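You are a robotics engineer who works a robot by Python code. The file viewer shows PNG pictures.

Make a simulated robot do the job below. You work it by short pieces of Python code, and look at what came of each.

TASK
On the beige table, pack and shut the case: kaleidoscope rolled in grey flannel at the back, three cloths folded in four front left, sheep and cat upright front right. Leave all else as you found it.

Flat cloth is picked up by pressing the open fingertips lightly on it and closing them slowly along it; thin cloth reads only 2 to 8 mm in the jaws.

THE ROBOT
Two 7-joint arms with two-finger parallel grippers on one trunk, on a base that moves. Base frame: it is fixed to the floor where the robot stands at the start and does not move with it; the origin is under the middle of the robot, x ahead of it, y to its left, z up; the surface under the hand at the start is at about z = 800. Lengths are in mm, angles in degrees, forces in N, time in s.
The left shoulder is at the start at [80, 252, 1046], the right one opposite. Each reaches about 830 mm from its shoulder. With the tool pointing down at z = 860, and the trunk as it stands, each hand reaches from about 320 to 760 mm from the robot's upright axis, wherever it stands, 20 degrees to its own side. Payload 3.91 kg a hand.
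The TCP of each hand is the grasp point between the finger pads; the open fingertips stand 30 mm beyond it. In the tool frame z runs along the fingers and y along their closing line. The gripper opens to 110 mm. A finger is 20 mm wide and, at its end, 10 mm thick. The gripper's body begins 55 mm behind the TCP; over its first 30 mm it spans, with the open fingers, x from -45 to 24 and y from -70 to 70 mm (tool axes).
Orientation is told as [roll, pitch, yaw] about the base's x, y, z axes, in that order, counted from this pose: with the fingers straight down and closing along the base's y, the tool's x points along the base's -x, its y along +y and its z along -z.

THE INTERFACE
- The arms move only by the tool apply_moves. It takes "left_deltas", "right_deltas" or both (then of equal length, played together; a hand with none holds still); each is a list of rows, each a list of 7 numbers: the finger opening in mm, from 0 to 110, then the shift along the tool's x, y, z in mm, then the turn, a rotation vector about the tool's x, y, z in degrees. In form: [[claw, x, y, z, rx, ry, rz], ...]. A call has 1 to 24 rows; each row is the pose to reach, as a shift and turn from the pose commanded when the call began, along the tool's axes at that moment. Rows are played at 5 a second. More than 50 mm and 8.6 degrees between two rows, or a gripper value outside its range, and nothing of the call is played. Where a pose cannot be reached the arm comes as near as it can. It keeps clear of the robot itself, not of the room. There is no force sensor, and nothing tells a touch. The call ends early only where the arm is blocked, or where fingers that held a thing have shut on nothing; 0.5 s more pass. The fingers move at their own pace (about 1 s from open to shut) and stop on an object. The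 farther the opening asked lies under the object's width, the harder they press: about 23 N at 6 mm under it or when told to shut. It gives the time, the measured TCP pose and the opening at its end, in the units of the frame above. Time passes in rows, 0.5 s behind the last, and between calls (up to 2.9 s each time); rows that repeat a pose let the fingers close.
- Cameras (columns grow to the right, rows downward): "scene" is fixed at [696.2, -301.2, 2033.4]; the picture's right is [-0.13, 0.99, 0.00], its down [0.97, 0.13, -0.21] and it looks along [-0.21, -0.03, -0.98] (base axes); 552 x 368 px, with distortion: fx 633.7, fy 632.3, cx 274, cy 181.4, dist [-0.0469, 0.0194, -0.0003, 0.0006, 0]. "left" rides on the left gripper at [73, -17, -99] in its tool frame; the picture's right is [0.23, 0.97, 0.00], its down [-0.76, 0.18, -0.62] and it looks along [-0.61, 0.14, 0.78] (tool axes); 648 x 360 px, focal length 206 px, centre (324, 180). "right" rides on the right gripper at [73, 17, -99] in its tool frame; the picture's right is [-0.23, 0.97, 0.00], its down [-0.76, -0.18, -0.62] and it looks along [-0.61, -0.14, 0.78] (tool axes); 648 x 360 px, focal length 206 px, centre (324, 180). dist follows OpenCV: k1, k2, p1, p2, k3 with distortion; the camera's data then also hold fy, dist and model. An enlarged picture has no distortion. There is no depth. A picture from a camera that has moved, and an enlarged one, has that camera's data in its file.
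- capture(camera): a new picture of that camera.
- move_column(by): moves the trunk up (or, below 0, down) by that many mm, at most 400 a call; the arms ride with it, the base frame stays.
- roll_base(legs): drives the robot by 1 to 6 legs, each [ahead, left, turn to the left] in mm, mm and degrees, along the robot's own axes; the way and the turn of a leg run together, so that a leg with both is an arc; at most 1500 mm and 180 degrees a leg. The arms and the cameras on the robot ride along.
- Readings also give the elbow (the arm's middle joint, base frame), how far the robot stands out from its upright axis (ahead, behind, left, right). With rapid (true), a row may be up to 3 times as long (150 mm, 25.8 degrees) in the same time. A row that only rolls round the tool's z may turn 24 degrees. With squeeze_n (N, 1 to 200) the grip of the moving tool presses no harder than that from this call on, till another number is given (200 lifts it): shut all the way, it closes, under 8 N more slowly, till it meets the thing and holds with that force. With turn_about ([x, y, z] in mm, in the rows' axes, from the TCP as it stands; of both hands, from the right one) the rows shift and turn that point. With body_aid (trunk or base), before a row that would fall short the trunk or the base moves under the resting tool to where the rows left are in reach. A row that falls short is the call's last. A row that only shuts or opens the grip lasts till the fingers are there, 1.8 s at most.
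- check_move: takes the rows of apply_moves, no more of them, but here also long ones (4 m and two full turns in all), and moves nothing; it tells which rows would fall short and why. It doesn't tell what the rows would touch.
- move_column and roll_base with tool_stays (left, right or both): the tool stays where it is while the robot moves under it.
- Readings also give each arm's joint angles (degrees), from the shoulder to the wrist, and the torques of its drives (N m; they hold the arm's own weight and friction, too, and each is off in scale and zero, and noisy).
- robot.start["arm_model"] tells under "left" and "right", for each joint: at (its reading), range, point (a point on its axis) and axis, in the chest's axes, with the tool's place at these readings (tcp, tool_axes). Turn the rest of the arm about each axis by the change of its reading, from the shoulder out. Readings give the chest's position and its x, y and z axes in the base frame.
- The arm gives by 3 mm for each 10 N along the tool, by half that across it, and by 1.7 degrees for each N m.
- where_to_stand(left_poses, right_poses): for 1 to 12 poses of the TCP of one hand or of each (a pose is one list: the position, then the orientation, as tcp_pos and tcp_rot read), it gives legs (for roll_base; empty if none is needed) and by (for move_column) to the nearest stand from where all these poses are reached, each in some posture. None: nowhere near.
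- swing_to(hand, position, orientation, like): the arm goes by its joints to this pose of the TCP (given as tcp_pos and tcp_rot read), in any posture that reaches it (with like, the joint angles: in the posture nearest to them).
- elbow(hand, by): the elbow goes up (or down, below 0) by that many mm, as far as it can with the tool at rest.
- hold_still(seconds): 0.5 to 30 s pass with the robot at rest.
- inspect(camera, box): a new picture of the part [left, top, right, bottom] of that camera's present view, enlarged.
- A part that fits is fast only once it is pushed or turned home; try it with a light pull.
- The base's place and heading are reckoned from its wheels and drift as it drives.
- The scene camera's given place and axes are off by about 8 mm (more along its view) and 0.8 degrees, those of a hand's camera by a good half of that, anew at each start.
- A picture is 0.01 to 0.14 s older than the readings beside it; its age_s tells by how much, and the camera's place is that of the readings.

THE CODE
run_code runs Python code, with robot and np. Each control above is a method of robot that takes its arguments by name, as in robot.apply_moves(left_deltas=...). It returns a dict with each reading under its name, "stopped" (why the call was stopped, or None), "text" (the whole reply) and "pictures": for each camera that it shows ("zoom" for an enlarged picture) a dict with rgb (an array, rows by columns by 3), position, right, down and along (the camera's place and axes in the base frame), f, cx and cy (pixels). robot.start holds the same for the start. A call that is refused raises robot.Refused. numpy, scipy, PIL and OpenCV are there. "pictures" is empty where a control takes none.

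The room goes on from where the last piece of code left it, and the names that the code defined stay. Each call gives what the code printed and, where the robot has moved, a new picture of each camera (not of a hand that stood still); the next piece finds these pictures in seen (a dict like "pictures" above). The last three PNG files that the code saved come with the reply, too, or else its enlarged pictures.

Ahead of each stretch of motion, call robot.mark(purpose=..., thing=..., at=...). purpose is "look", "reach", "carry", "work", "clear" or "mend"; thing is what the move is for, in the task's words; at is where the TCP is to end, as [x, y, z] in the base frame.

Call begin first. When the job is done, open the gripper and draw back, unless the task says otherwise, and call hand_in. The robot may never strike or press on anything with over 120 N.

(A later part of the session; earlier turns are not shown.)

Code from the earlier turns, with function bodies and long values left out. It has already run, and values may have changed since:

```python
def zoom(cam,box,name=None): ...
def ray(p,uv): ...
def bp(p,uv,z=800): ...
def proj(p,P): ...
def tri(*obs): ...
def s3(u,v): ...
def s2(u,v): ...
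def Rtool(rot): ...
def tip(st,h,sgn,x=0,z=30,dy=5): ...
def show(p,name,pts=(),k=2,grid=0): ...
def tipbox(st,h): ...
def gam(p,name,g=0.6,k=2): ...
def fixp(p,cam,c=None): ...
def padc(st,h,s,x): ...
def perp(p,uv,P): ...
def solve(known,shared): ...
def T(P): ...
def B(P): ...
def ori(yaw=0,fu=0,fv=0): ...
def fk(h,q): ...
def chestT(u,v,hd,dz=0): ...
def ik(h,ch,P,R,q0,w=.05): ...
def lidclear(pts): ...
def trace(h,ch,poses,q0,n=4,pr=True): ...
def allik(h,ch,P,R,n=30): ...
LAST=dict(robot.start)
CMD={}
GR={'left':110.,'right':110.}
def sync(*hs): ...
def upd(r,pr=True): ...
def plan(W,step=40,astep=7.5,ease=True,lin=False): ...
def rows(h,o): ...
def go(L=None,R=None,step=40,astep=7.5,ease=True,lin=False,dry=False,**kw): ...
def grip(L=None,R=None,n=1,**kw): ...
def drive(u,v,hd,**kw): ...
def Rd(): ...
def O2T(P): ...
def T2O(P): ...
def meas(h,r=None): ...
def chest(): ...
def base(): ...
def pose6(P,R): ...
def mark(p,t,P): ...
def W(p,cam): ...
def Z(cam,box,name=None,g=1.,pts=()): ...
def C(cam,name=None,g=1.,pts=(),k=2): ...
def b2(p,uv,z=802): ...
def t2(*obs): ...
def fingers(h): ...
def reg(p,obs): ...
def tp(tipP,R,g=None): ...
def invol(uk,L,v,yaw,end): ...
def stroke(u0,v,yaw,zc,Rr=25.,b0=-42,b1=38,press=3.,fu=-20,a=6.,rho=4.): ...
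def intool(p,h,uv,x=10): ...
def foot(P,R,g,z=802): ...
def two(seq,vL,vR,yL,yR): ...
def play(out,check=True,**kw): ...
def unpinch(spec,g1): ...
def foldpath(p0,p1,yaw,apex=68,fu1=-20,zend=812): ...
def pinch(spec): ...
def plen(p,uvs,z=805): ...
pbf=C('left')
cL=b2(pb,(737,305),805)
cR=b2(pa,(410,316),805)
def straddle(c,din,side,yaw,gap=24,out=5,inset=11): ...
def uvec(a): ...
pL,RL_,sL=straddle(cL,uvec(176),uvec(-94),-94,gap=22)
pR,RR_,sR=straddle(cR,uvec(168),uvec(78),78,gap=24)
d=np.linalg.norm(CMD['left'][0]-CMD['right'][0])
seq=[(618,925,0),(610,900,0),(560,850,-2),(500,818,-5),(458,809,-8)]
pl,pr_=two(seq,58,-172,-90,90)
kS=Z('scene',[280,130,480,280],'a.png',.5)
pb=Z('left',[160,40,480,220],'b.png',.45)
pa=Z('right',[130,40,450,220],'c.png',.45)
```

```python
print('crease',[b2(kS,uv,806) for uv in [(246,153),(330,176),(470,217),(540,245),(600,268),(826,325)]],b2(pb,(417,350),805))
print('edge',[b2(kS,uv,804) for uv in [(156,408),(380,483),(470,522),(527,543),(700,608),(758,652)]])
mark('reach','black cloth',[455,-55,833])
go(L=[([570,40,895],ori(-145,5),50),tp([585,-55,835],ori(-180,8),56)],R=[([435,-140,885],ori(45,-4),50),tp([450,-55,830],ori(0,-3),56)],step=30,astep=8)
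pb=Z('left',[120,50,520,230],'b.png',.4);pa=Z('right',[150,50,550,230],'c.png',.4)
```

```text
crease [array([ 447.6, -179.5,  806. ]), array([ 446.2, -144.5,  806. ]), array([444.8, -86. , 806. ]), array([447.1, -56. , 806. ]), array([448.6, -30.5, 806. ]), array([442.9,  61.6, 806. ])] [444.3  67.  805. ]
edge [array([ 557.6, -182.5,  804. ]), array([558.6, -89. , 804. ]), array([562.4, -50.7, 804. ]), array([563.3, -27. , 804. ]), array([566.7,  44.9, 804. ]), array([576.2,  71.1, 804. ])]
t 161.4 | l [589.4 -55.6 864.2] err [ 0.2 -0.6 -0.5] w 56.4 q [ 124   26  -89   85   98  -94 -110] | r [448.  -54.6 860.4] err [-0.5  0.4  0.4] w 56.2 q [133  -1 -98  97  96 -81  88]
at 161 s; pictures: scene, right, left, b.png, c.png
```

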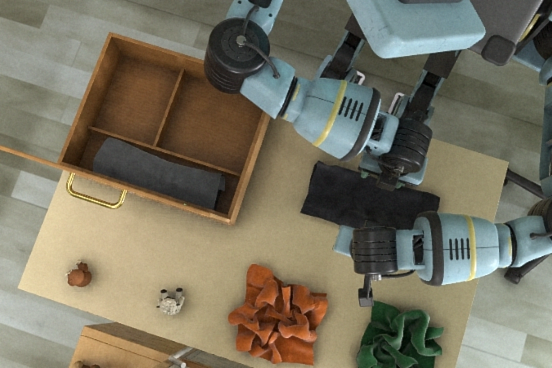

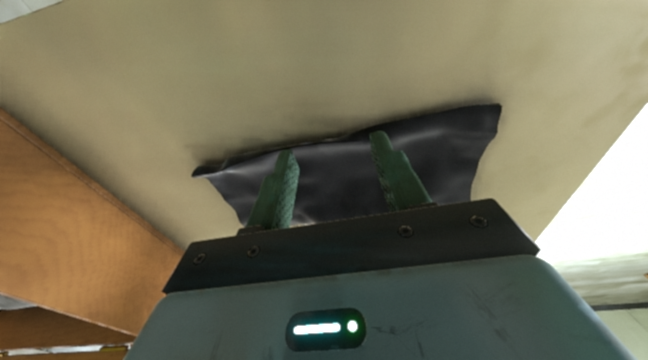

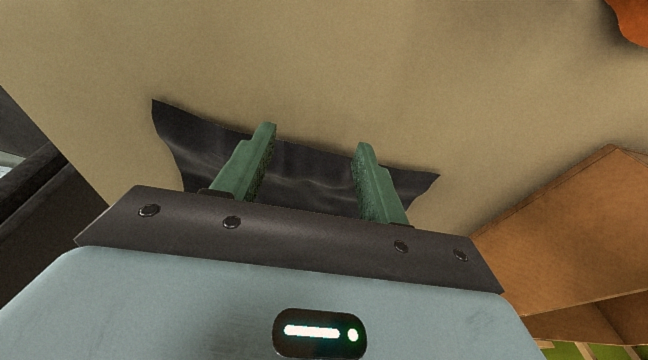

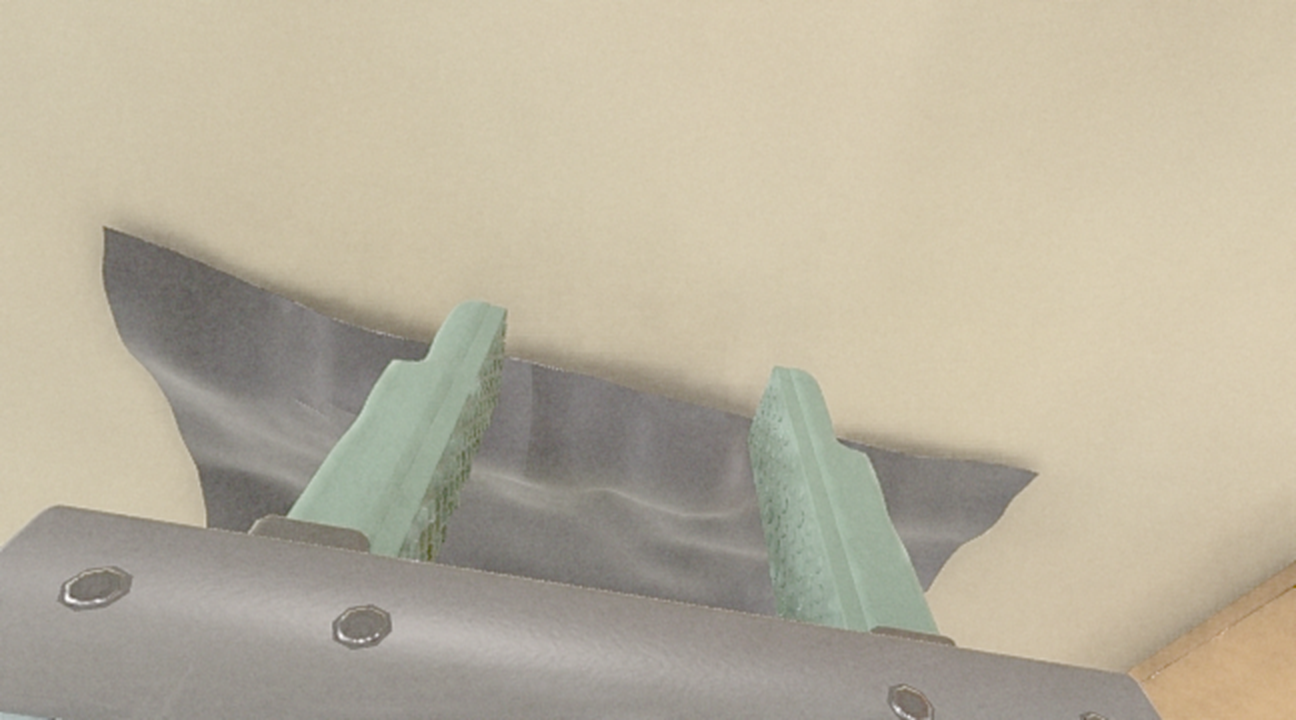

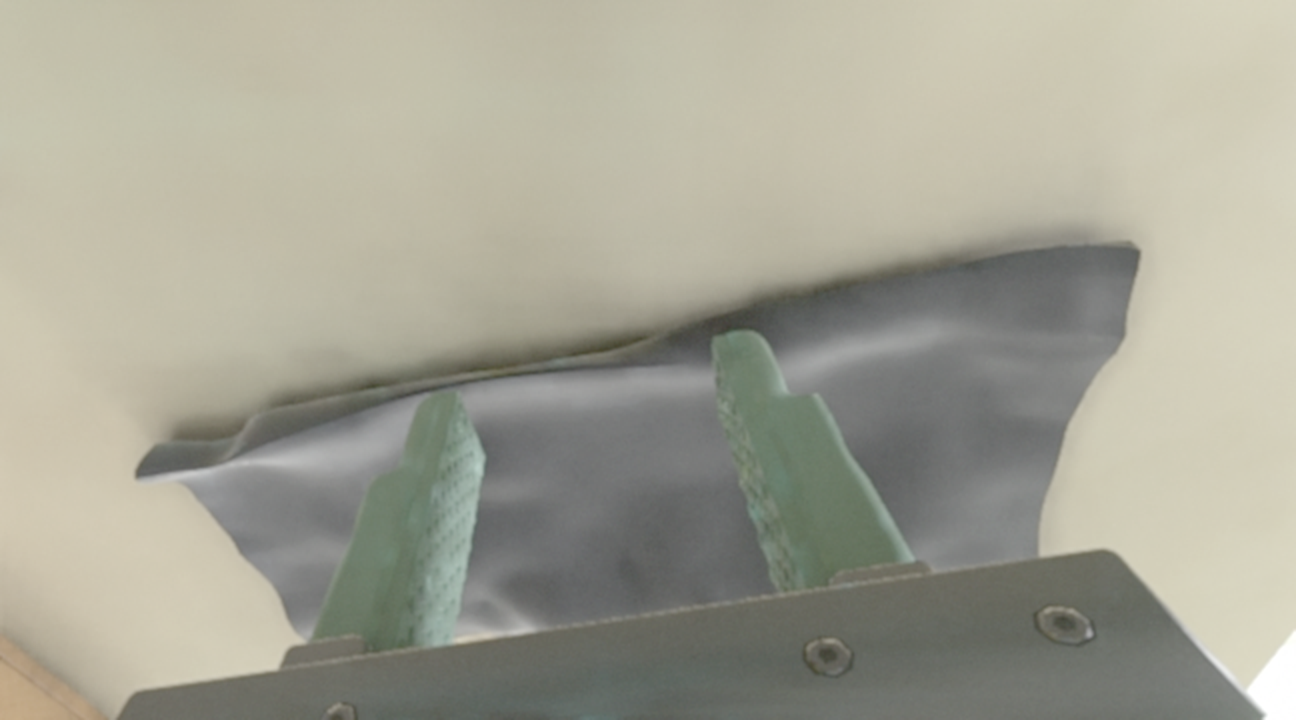

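```python
cL=np.array([444,67,805.]); cR=np.array([446,-182,805.])
pL,RL_,sL=straddle(cL,uvec(0),uvec(-90),-90,gap=22,out=7)
pR,RR_,sR=straddle(cR,uvec(0),uvec(90),90,gap=22,out=8)
mark('mend','black cloth',pR+[0,0,30])
go(L=[([540,30,880],ori(-135,3),22),tp(pL+[0,0,24],RL_,22)],R=[([445,-125,875],ori(45,-4),22),tp(pR+[0,0,24],RR_,22)],step=30,astep=8)
pb=Z('left',[220,50,460,190],'b.png',.45,pts=foot(pL,RL_,22,803));pa=Z('right',[200,50,440,190],'c.png',.45,pts=foot(pR,RR_,22,803))
```

```text
t 164.4 | l [445.2  56.1 856. ] err [-0.7  0.1 -0.1] w 22.4 q [129  53 -95 136  88 -87   3] | r [ 446.2 -171.4  855.9] err [-0.7 -0.4 -0.2] w 22.1 q [132  19 -98 113  92 -81  -7]
at 164 s; pictures: scene, right, left, b.png, c.png
```

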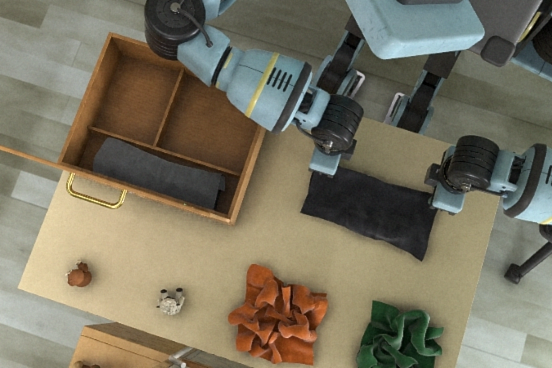

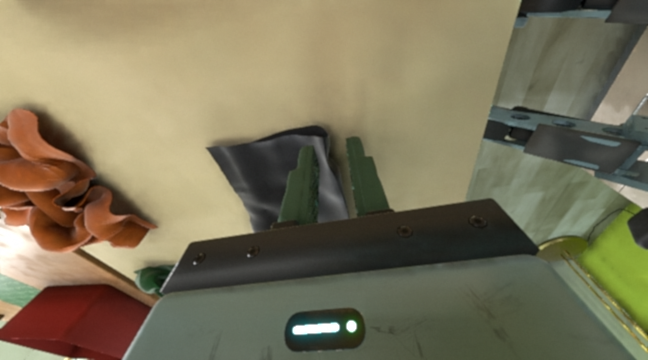

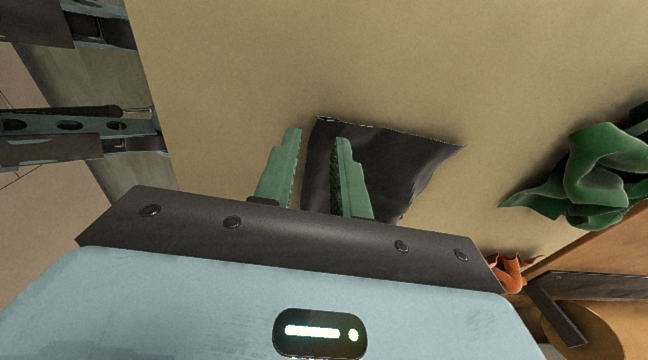

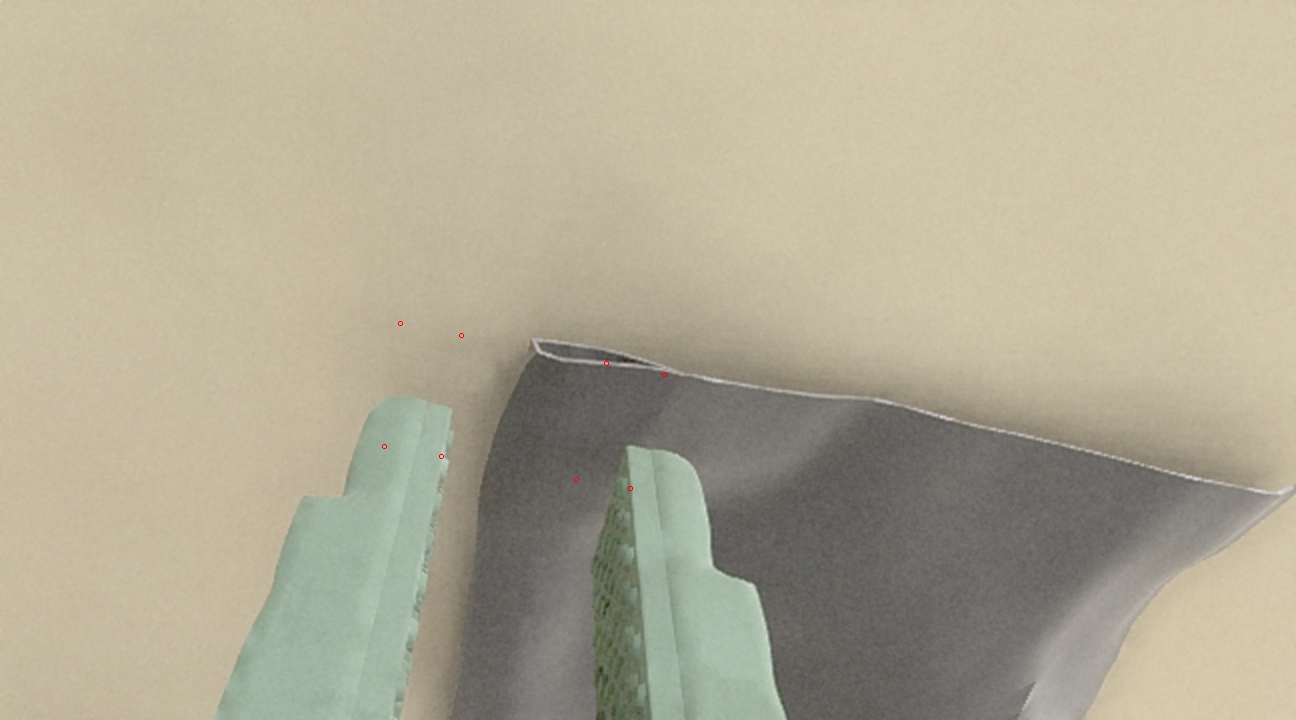

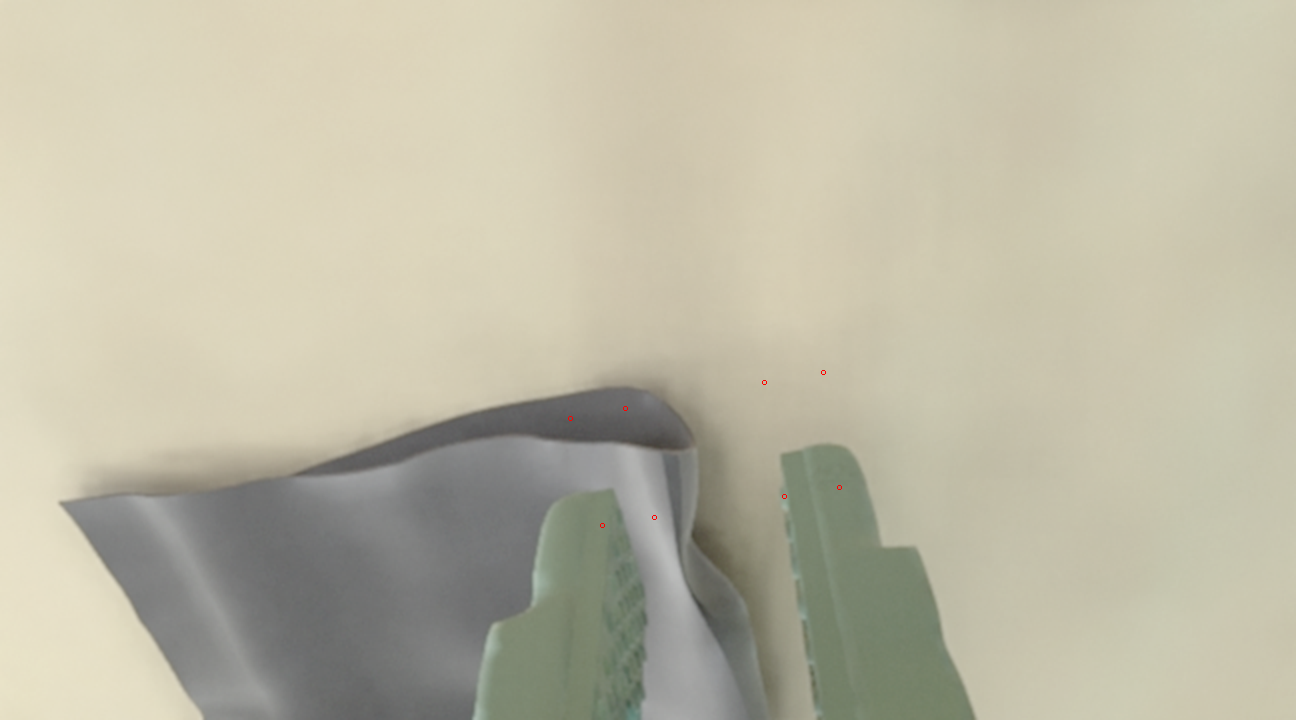

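```python
print(meas('left'),meas('right'),GR)
print(pL,sL,pR,sR)
```

```text
(array([445.2,  56.1, 856. ]), array([[ 0. ,  1. ,  0.1],
       [ 1. , -0. , -0. ],
       [-0. ,  0.1, -1. ]])) (array([ 446.2, -171.4,  855.9]), array([[ 0. , -1. ,  0.1],
       [-1. , -0. ,  0. ],
       [-0. , -0.1, -1. ]])) {'left': 22, 'right': 22}
[448.   56.  802.2] [10.  0.  0.] [ 449.  -171.   802.2] [10.  0.  0.]
at 164 s; pictures: none, as the robot has not moved
```

```python
fp=foot(pL,RL_,22)+foot(pR,RR_,22)
s=C('scene','s.png',0.7,fp)
l=C('left','l.png',0.55,fp)
r=C('right','r.png',0.55,fp)
```

```text
at 164 s; pictures: s.png, l.png, r.png
```

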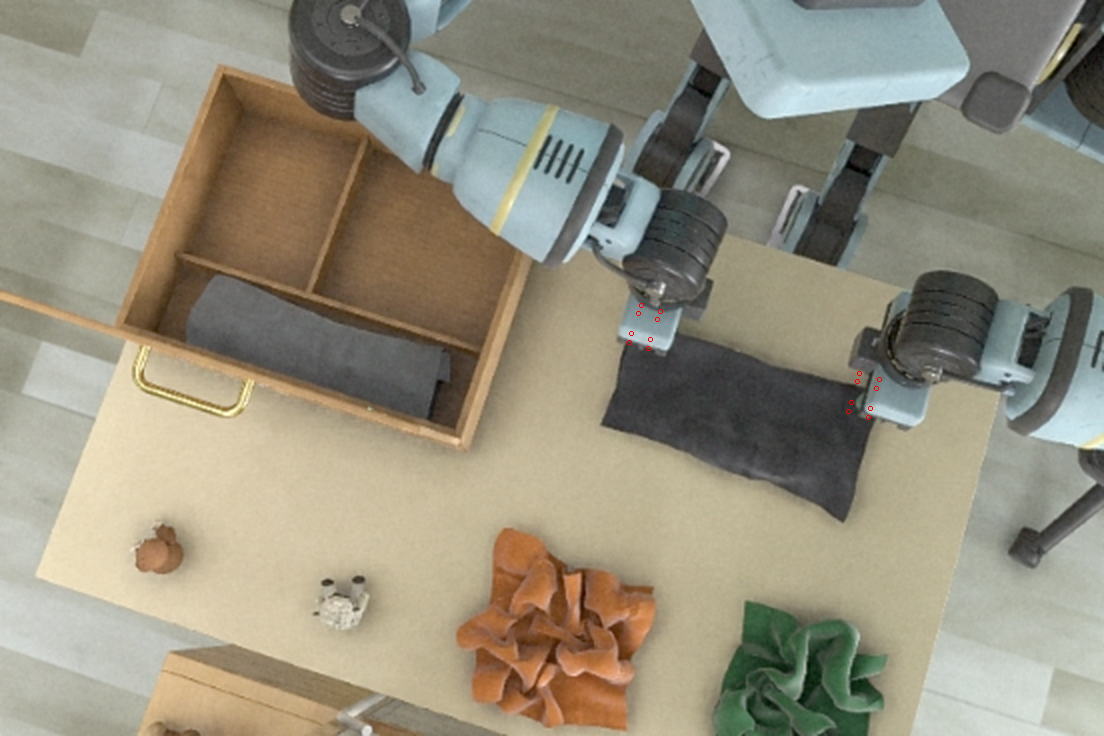

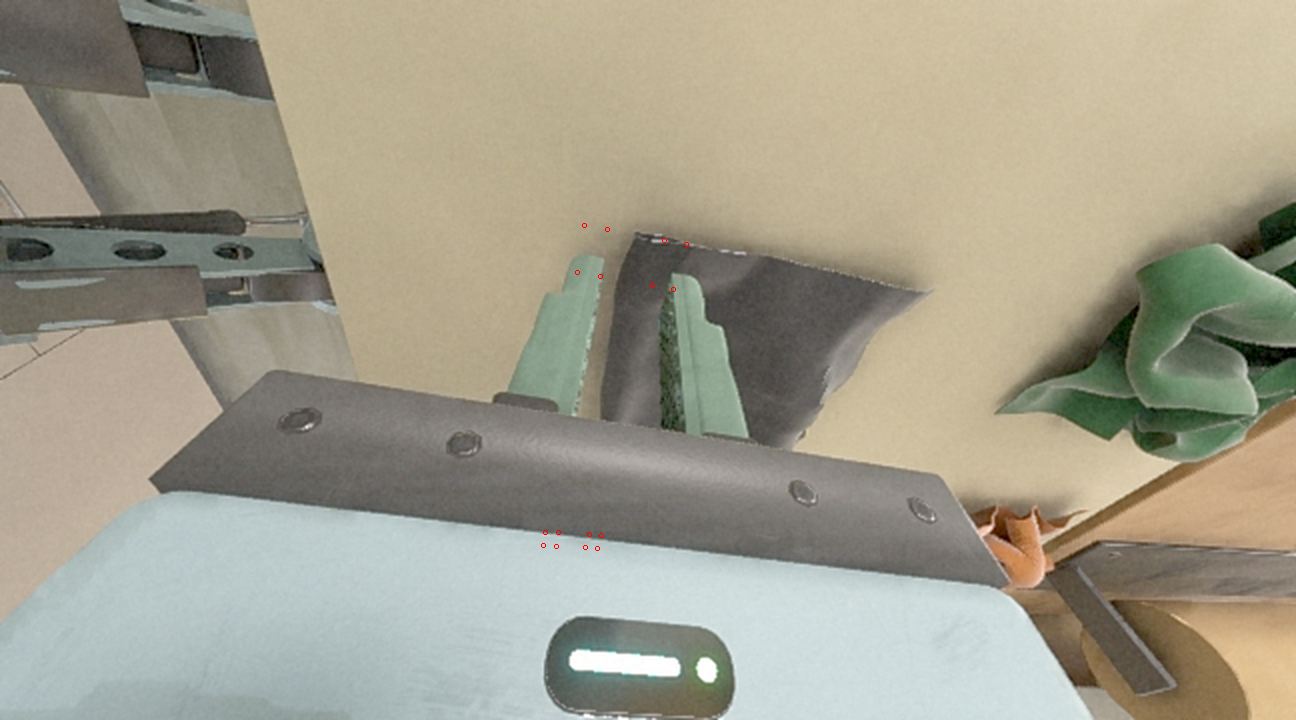

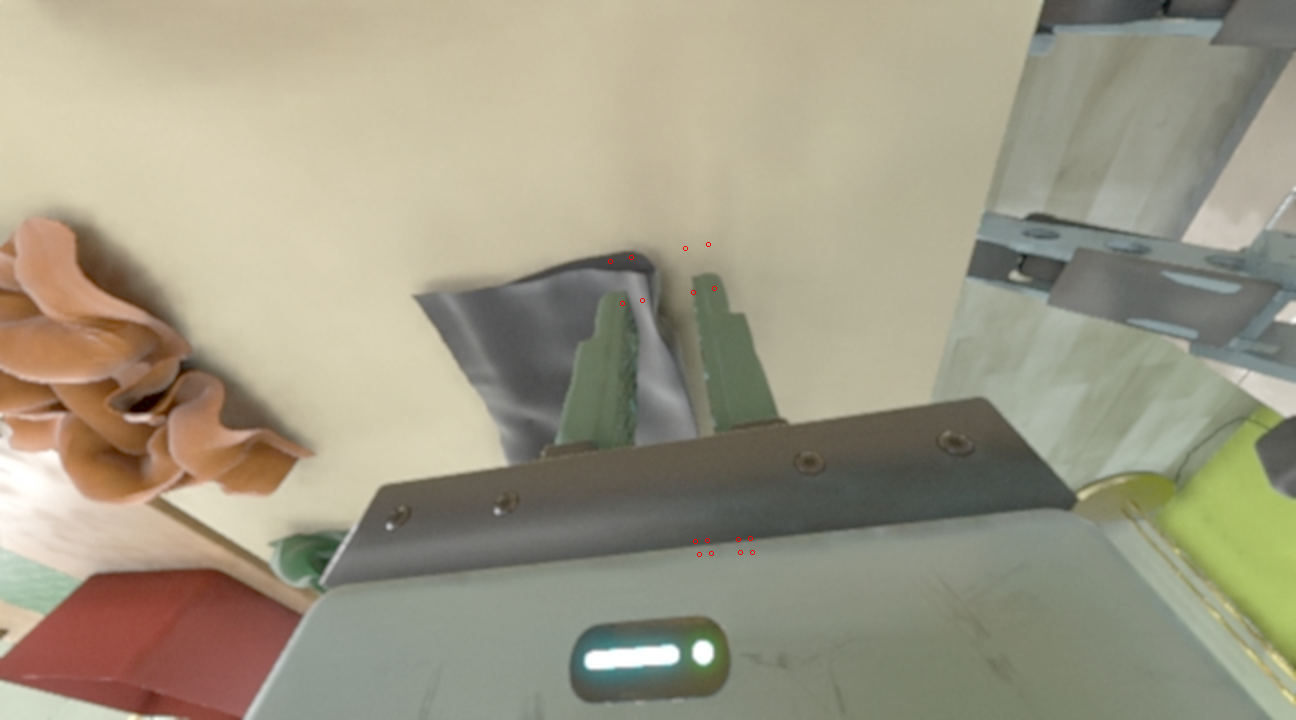

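```python
mark('reach','black cloth',pL+[0,0,30])
go(L=[tp(pL+[0,0,8],RL_,22),tp(pL,RL_)],R=[tp(pR+[0,0,8],RR_,22),tp(pR,RR_)],step=[12,6])
print(meas('left')[0],meas('right')[0])
mark('work','black cloth',[452,57,980])
pinch({'left':sL,'right':sR})
print({k:v for k,v in LAST.items() if 'open' in k or 'claw' in k or 'grip' in k})
print(LAST['text'][:900])
```

```text
t 165.5 | l [445.7  56.1 832.5] err [-0.3  0.1  0.4] w 22.1 q [126  53 -97 136  84 -86   3] | r [ 446.6 -171.4  834.4] err [-0.3 -0.4  2.3] w 22.1 q [ 130   18 -100  113   89  -80   -6]
[445.7  56.1 832.5] [ 446.6 -171.4  834.4]
t 166.7 | l [455.4  54.9 837. ] err [-0.5 -1.1  4.9] w 3.2 q [126  52 -96 134  84 -86   1] | r [ 455.5 -171.6  834.4] err [-1.4 -0.6  2.3] w 2.2 q [ 130   18 -100  111   89  -80   -8]
{'left_gripper_width': 3.2, 'right_gripper_width': 2.2}
clock: 166.7
left_tcp_pos: [457.9, -28.5, 837.0]
left_tcp_rot: [4.4, -0.2, -100.7]
left_gripper_width: 3.2
left_joint angles: [126.4, 52.5, -96.2, 133.6, 84.2, -85.8, 1.4]
left_joint torques: [10.3, 1.23, 5.35, 0.41, 0.01, -0.02, -0.19]
left_elbow: [478.0, 281.0, 1048.0]
right_tcp_pos: [416.7, -251.2, 834.4]
right_tcp_rot: [-4.2, -0.2, 79.3]
right_gripper_width: 2.2
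right_joint angles: [130.0, 18.3, -99.6, 110.8, 88.9, -80.0, -7.6]
right_joint torques: [14.54, -0.48, 5.77, -0.26, -0.17, -0.13, -0.03]
right_elbow: [276.9, -525.9, 1071.2]
left joints allow a turn about the tool's z of: [170.0, -170.0]
right joints allow a turn about the tool's z of: [180.0, -160.0]
trunk travel left (down, up): [-302.0, 213.0]
robot x, y, heading: [16.8, -73.4, -20.9]
stands out: [490.0, 320.0, 560.0, 390.0]
chest position: [73.9, -98.8, 1051.3]
chest axes: [[0.7801, -0.2951, -0.5517], [0.354, 0.9352, 0.00
at 167 s; pictures: scene, right, left
```

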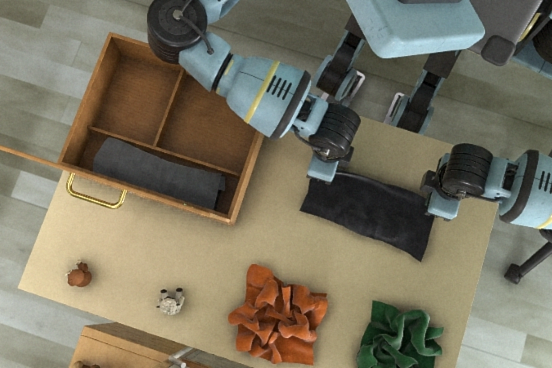

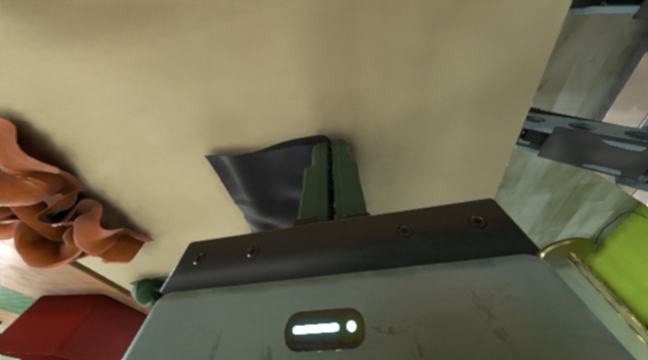

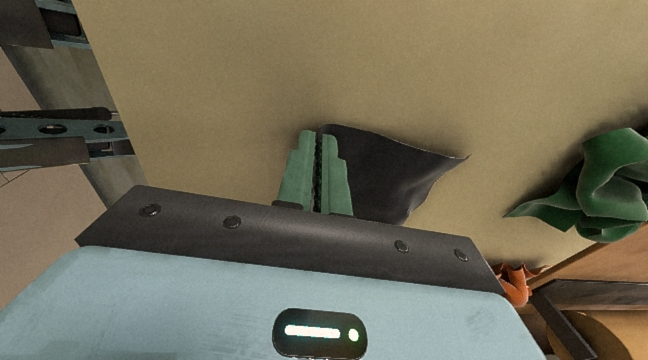

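```python
L_,R_=two([(458,830,-2),(462,890,0),(452,955,0)],57,-173,-90,90)
go(L=L_,R=R_,step=28)
l=C('left','l.png',0.5); r=C('right','r.png',0.5); s=Z('scene',[270,130,480,270],'s.png',0.6)
```

```text
t 168.6 | l [452.2  56.3 985.3] err [ 0.2 -0.7  0.3] w 1.9 q [142  51 -85 126 111 -99  -3] | r [ 452.  -173.   985.4] err [ 0.  -0.   0.4] w 2.2 q [142  18 -87 104 109 -94 -14]
at 170 s; pictures: scene, right, left, l.png, r.png, s.png
```

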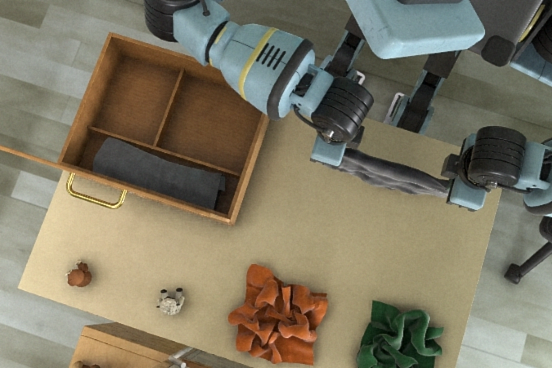

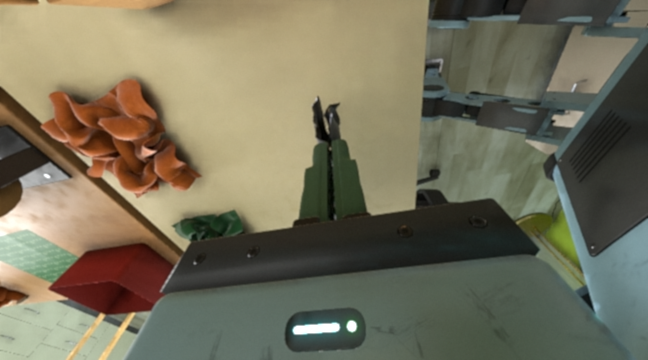

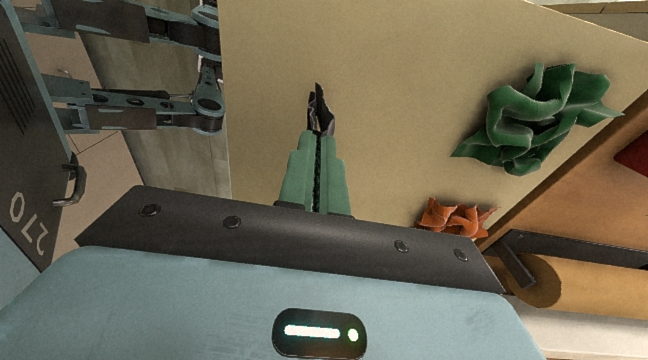

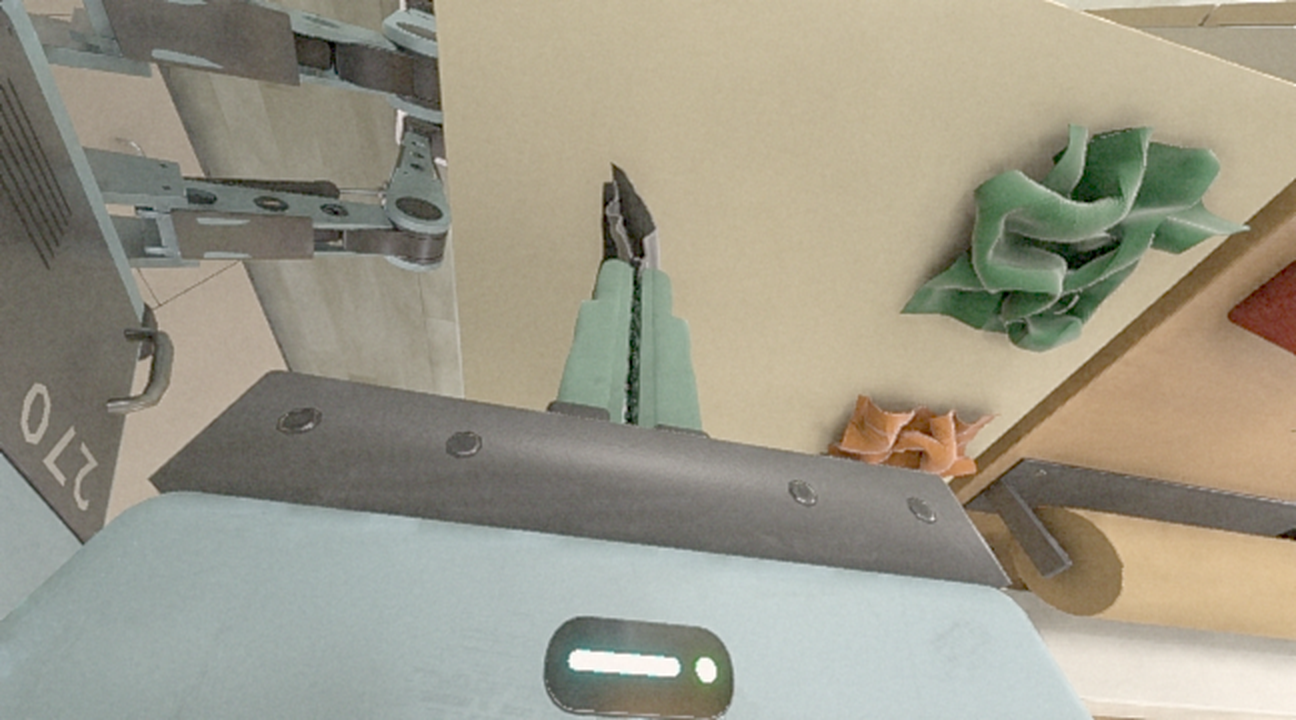

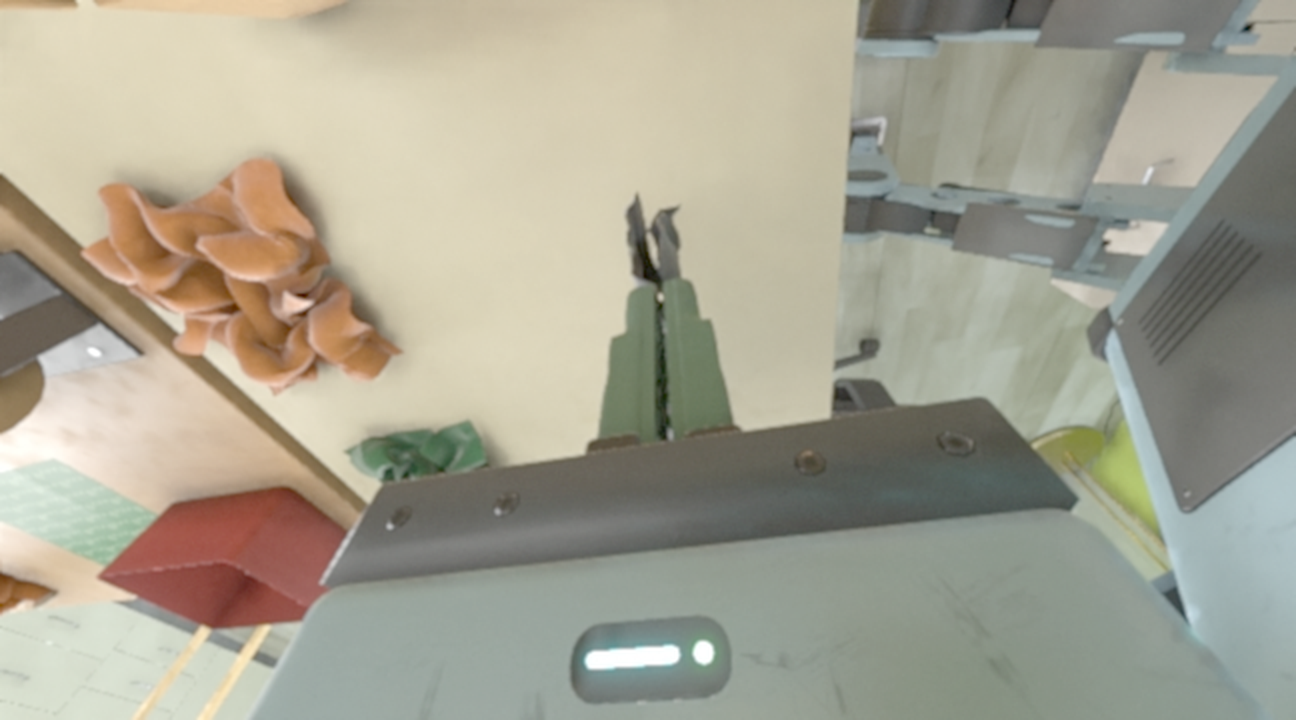

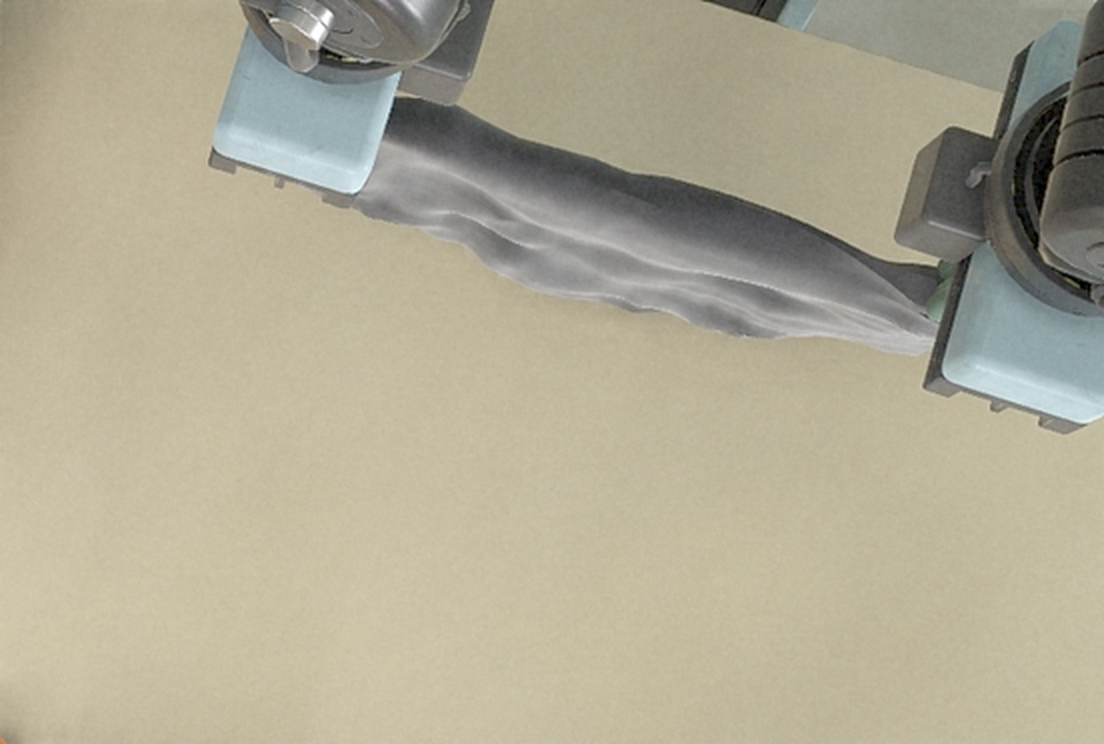

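```python
l=Z('left',[270,60,370,160],'l.png',0.5); r=Z('right',[280,70,380,170],'r.png',0.5)
```

```text
at 171 s; pictures: l.png, r.png
```

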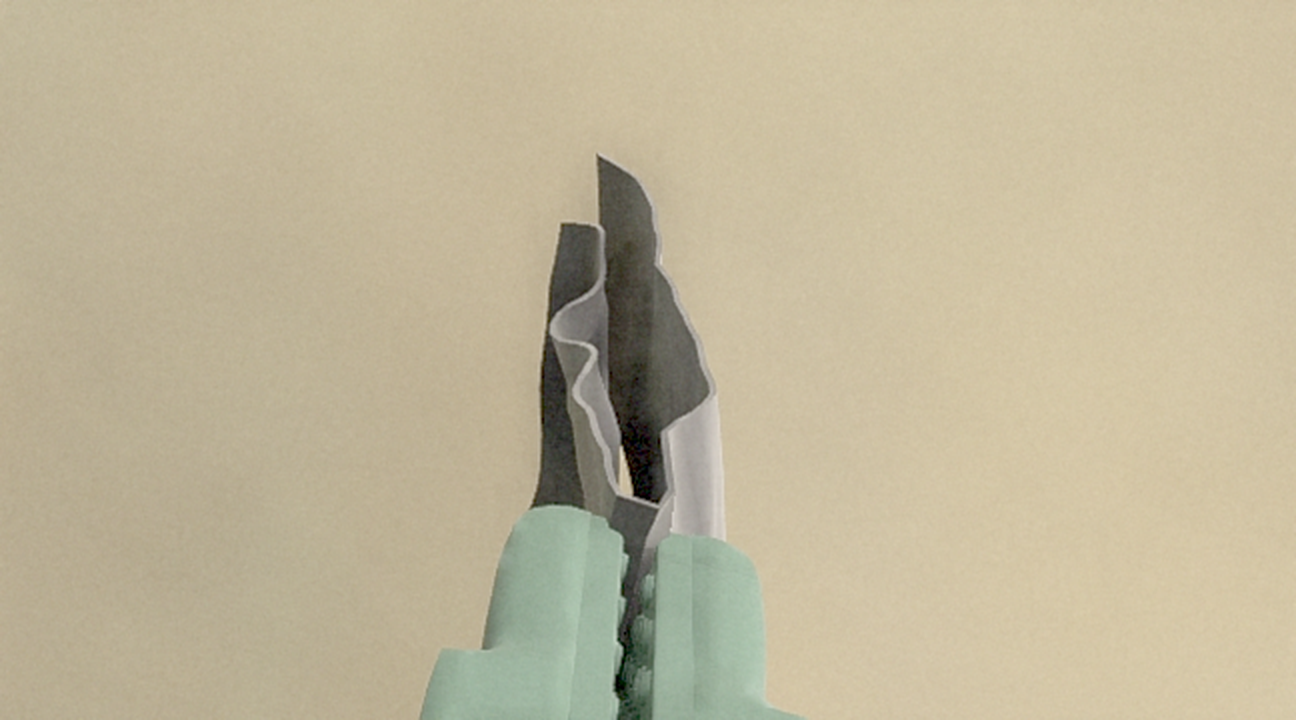

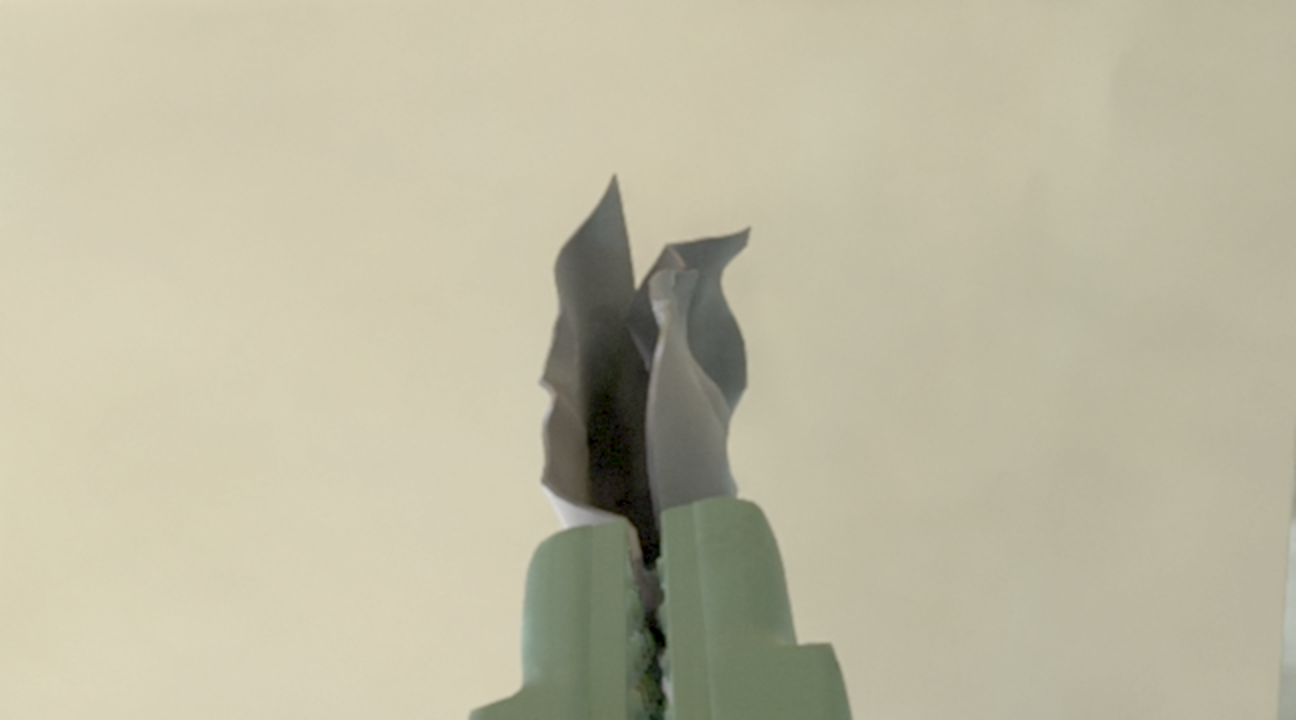

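```python
mark('work','black cloth',[580,57,839])
L_,R_=two([(452,932,0),(464,908,0),(520,856,3),(578,809,8)],57,-174,-90,90)
go(L=L_,R=R_,step=20)
l=C('left','l.png',0.5); r=C('right','r.png',0.5); s=Z('scene',[270,130,480,270],'s.png',0.6)
```

```text
t 173.4 | l [582.1  56.3 839.8] err [-0.1 -0.7  1.1] w 1.9 q [125  44 -94  97  98 -90 -26] | r [ 581.8 -173.9  838.9] err [-0.3  0.1  0.2] w 2.4 q [126   5 -96  66 101 -90 -40]
at 173 s; pictures: scene, right, left, l.png, r.png, s.png
```

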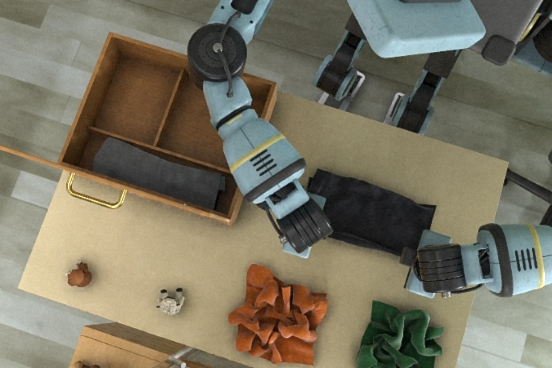

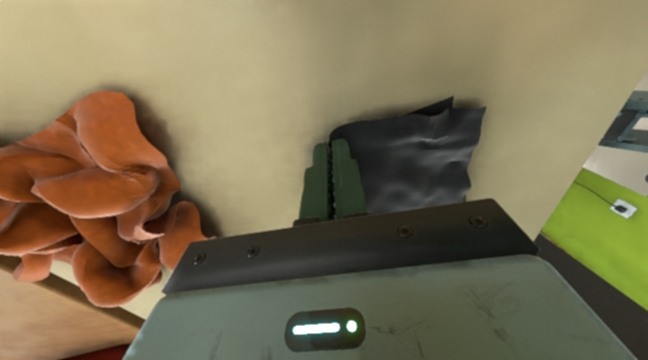

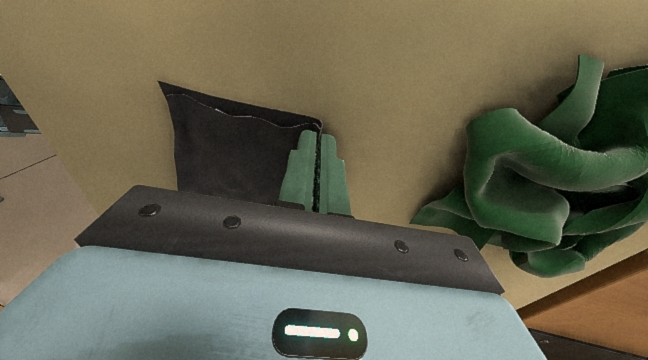

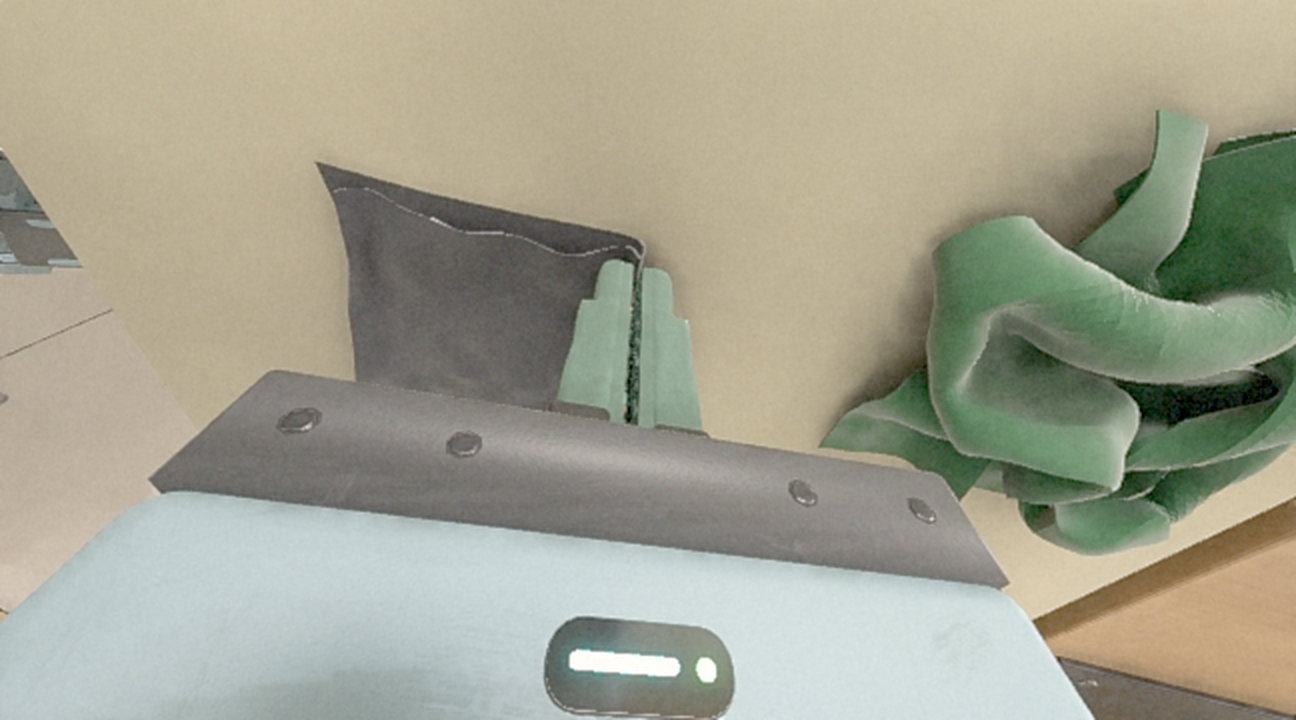

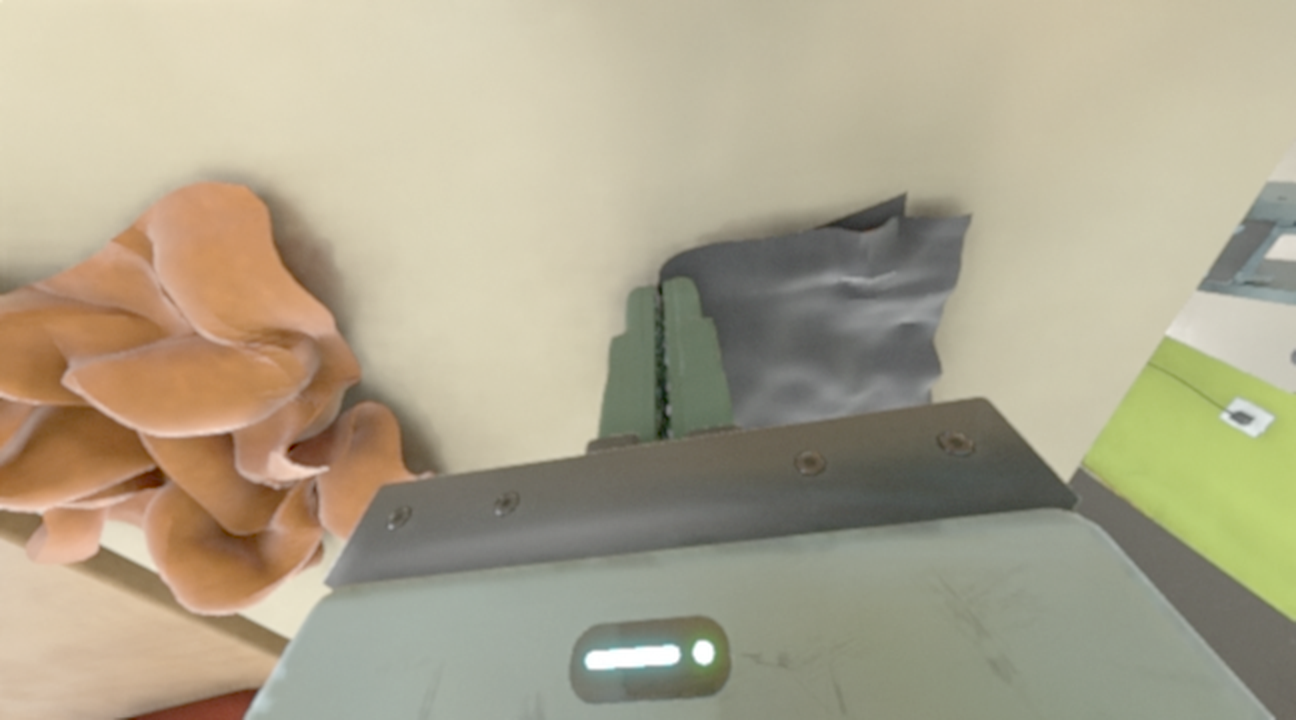

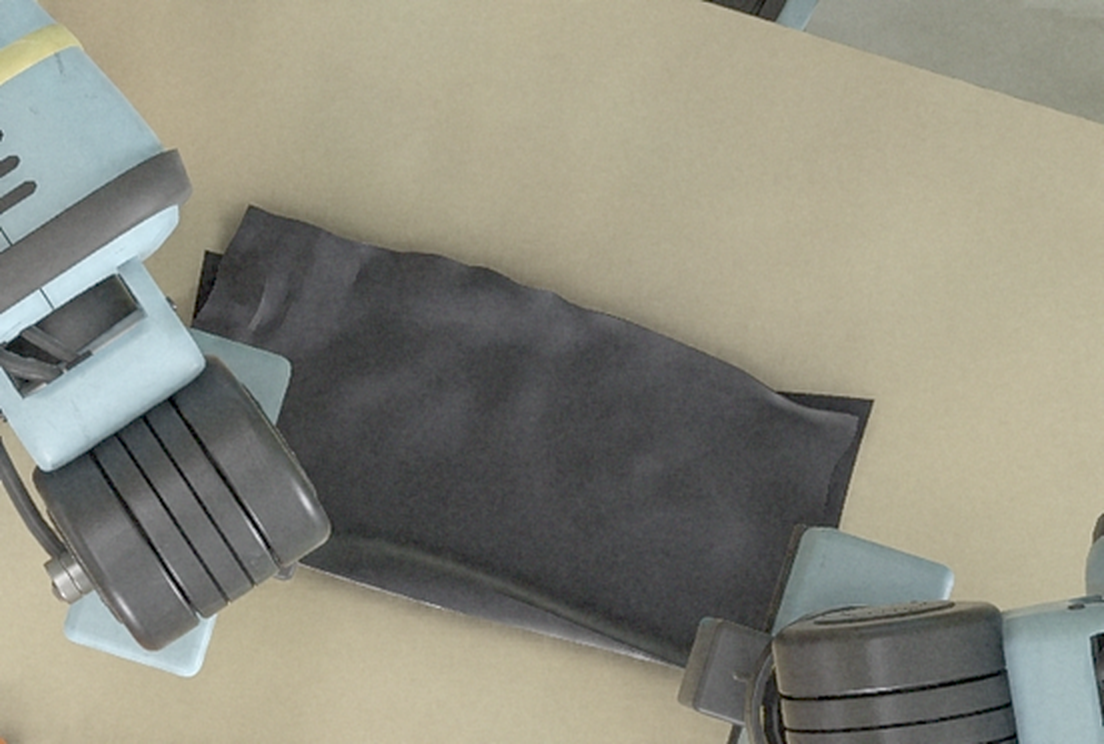

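```python
for n,uv in dict(topR=(249,206),botR=(206,251),topL=(857,416),botL=(873,400),midnear=(555,295),crmid=(480,612)).items(): print(n,b2(s,uv,803).round(0))
for n,uv in dict(botL=(316,162),topL=(334,190),crL=(642,240)).items(): print('l',n,b2(l,uv,803).round(0))
for n,uv in dict(botR=(906,193),topR=(970,214),crR=(662,262)).items(): print('r',n,b2(r,uv,803).round(0))
```

```text
topR [ 462. -176.  803.]
botR [ 484. -187.  803.]
topL [468.  65. 803.]
botL [461.  69. 803.]
midnear [459. -56. 803.]
crmid [583. -49. 803.]
l botL [463.  68. 803.]
l topL [467.  60. 803.]
l crL [577.  72. 803.]
r botR [ 485. -189.  803.]
r topR [ 458. -174.  803.]
r crR [ 574. -187.  803.]
at 173 s; pictures: none, as the robot has not moved
```

```python
vm=-58
RLm=ori(-179.9,5); RRm=ori(0,-5)
pLm=np.array([577,vm,801.8]); pRm=np.array([480,vm,801.8])
Lw=[tp([584,57,850],ori(-95,7),30),tp([585,10,875],ori(-140,6),52),tp(pLm+[0,0,30],RLm,52)]
Rw=[tp([580,-174,850],ori(85,6),30),tp([520,-135,875],ori(42,0),52),tp(pRm+[0,0,30],RRm,52)]
o=go(L=Lw+[tp(pLm,RLm)],R=Rw+[tp(pRm,RRm)],dry=True)
ch=chest()
trace('left',ch,[(w[0],w[1]) for w in Lw],LAST['left_joint angles'])
trace('right',ch,[(w[0],w[1]) for w in Rw],LAST['right_joint angles'])
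```

```text
15 rows; every row is in reach
left [588.  57. 880.] err 0.0 [128.  43. -93.  97. 100. -94. -31.] elb [ 446.  318. 1064.] lid 354
left [588.  10. 905.] err 0.0 [129.  36. -89.  93. 100. -96. -72.] elb [ 462.  281. 1071.] lid 308
left [580. -58. 862.] err 0.0 [ 124.   27.  -90.   90.   96.  -92. -106.] elb [ 479.  228. 1047.] lid 242
right [ 583. -174.  880.] err 0.0 [129.   6. -95.  68. 102. -92. -33.] elb [ 389. -397. 1075.] lid 112
right [ 520. -135.  905.] err 0.0 [135.   8. -96.  88. 102. -86.  27.] elb [ 381. -410. 1109.] lid 182
right [477. -58. 862.] err 0.0 [ 135.   -2. -101.   93.   96.  -78.   83.] elb [ 390. -353. 1105.] lid 221
at 173 s; pictures: scene
```

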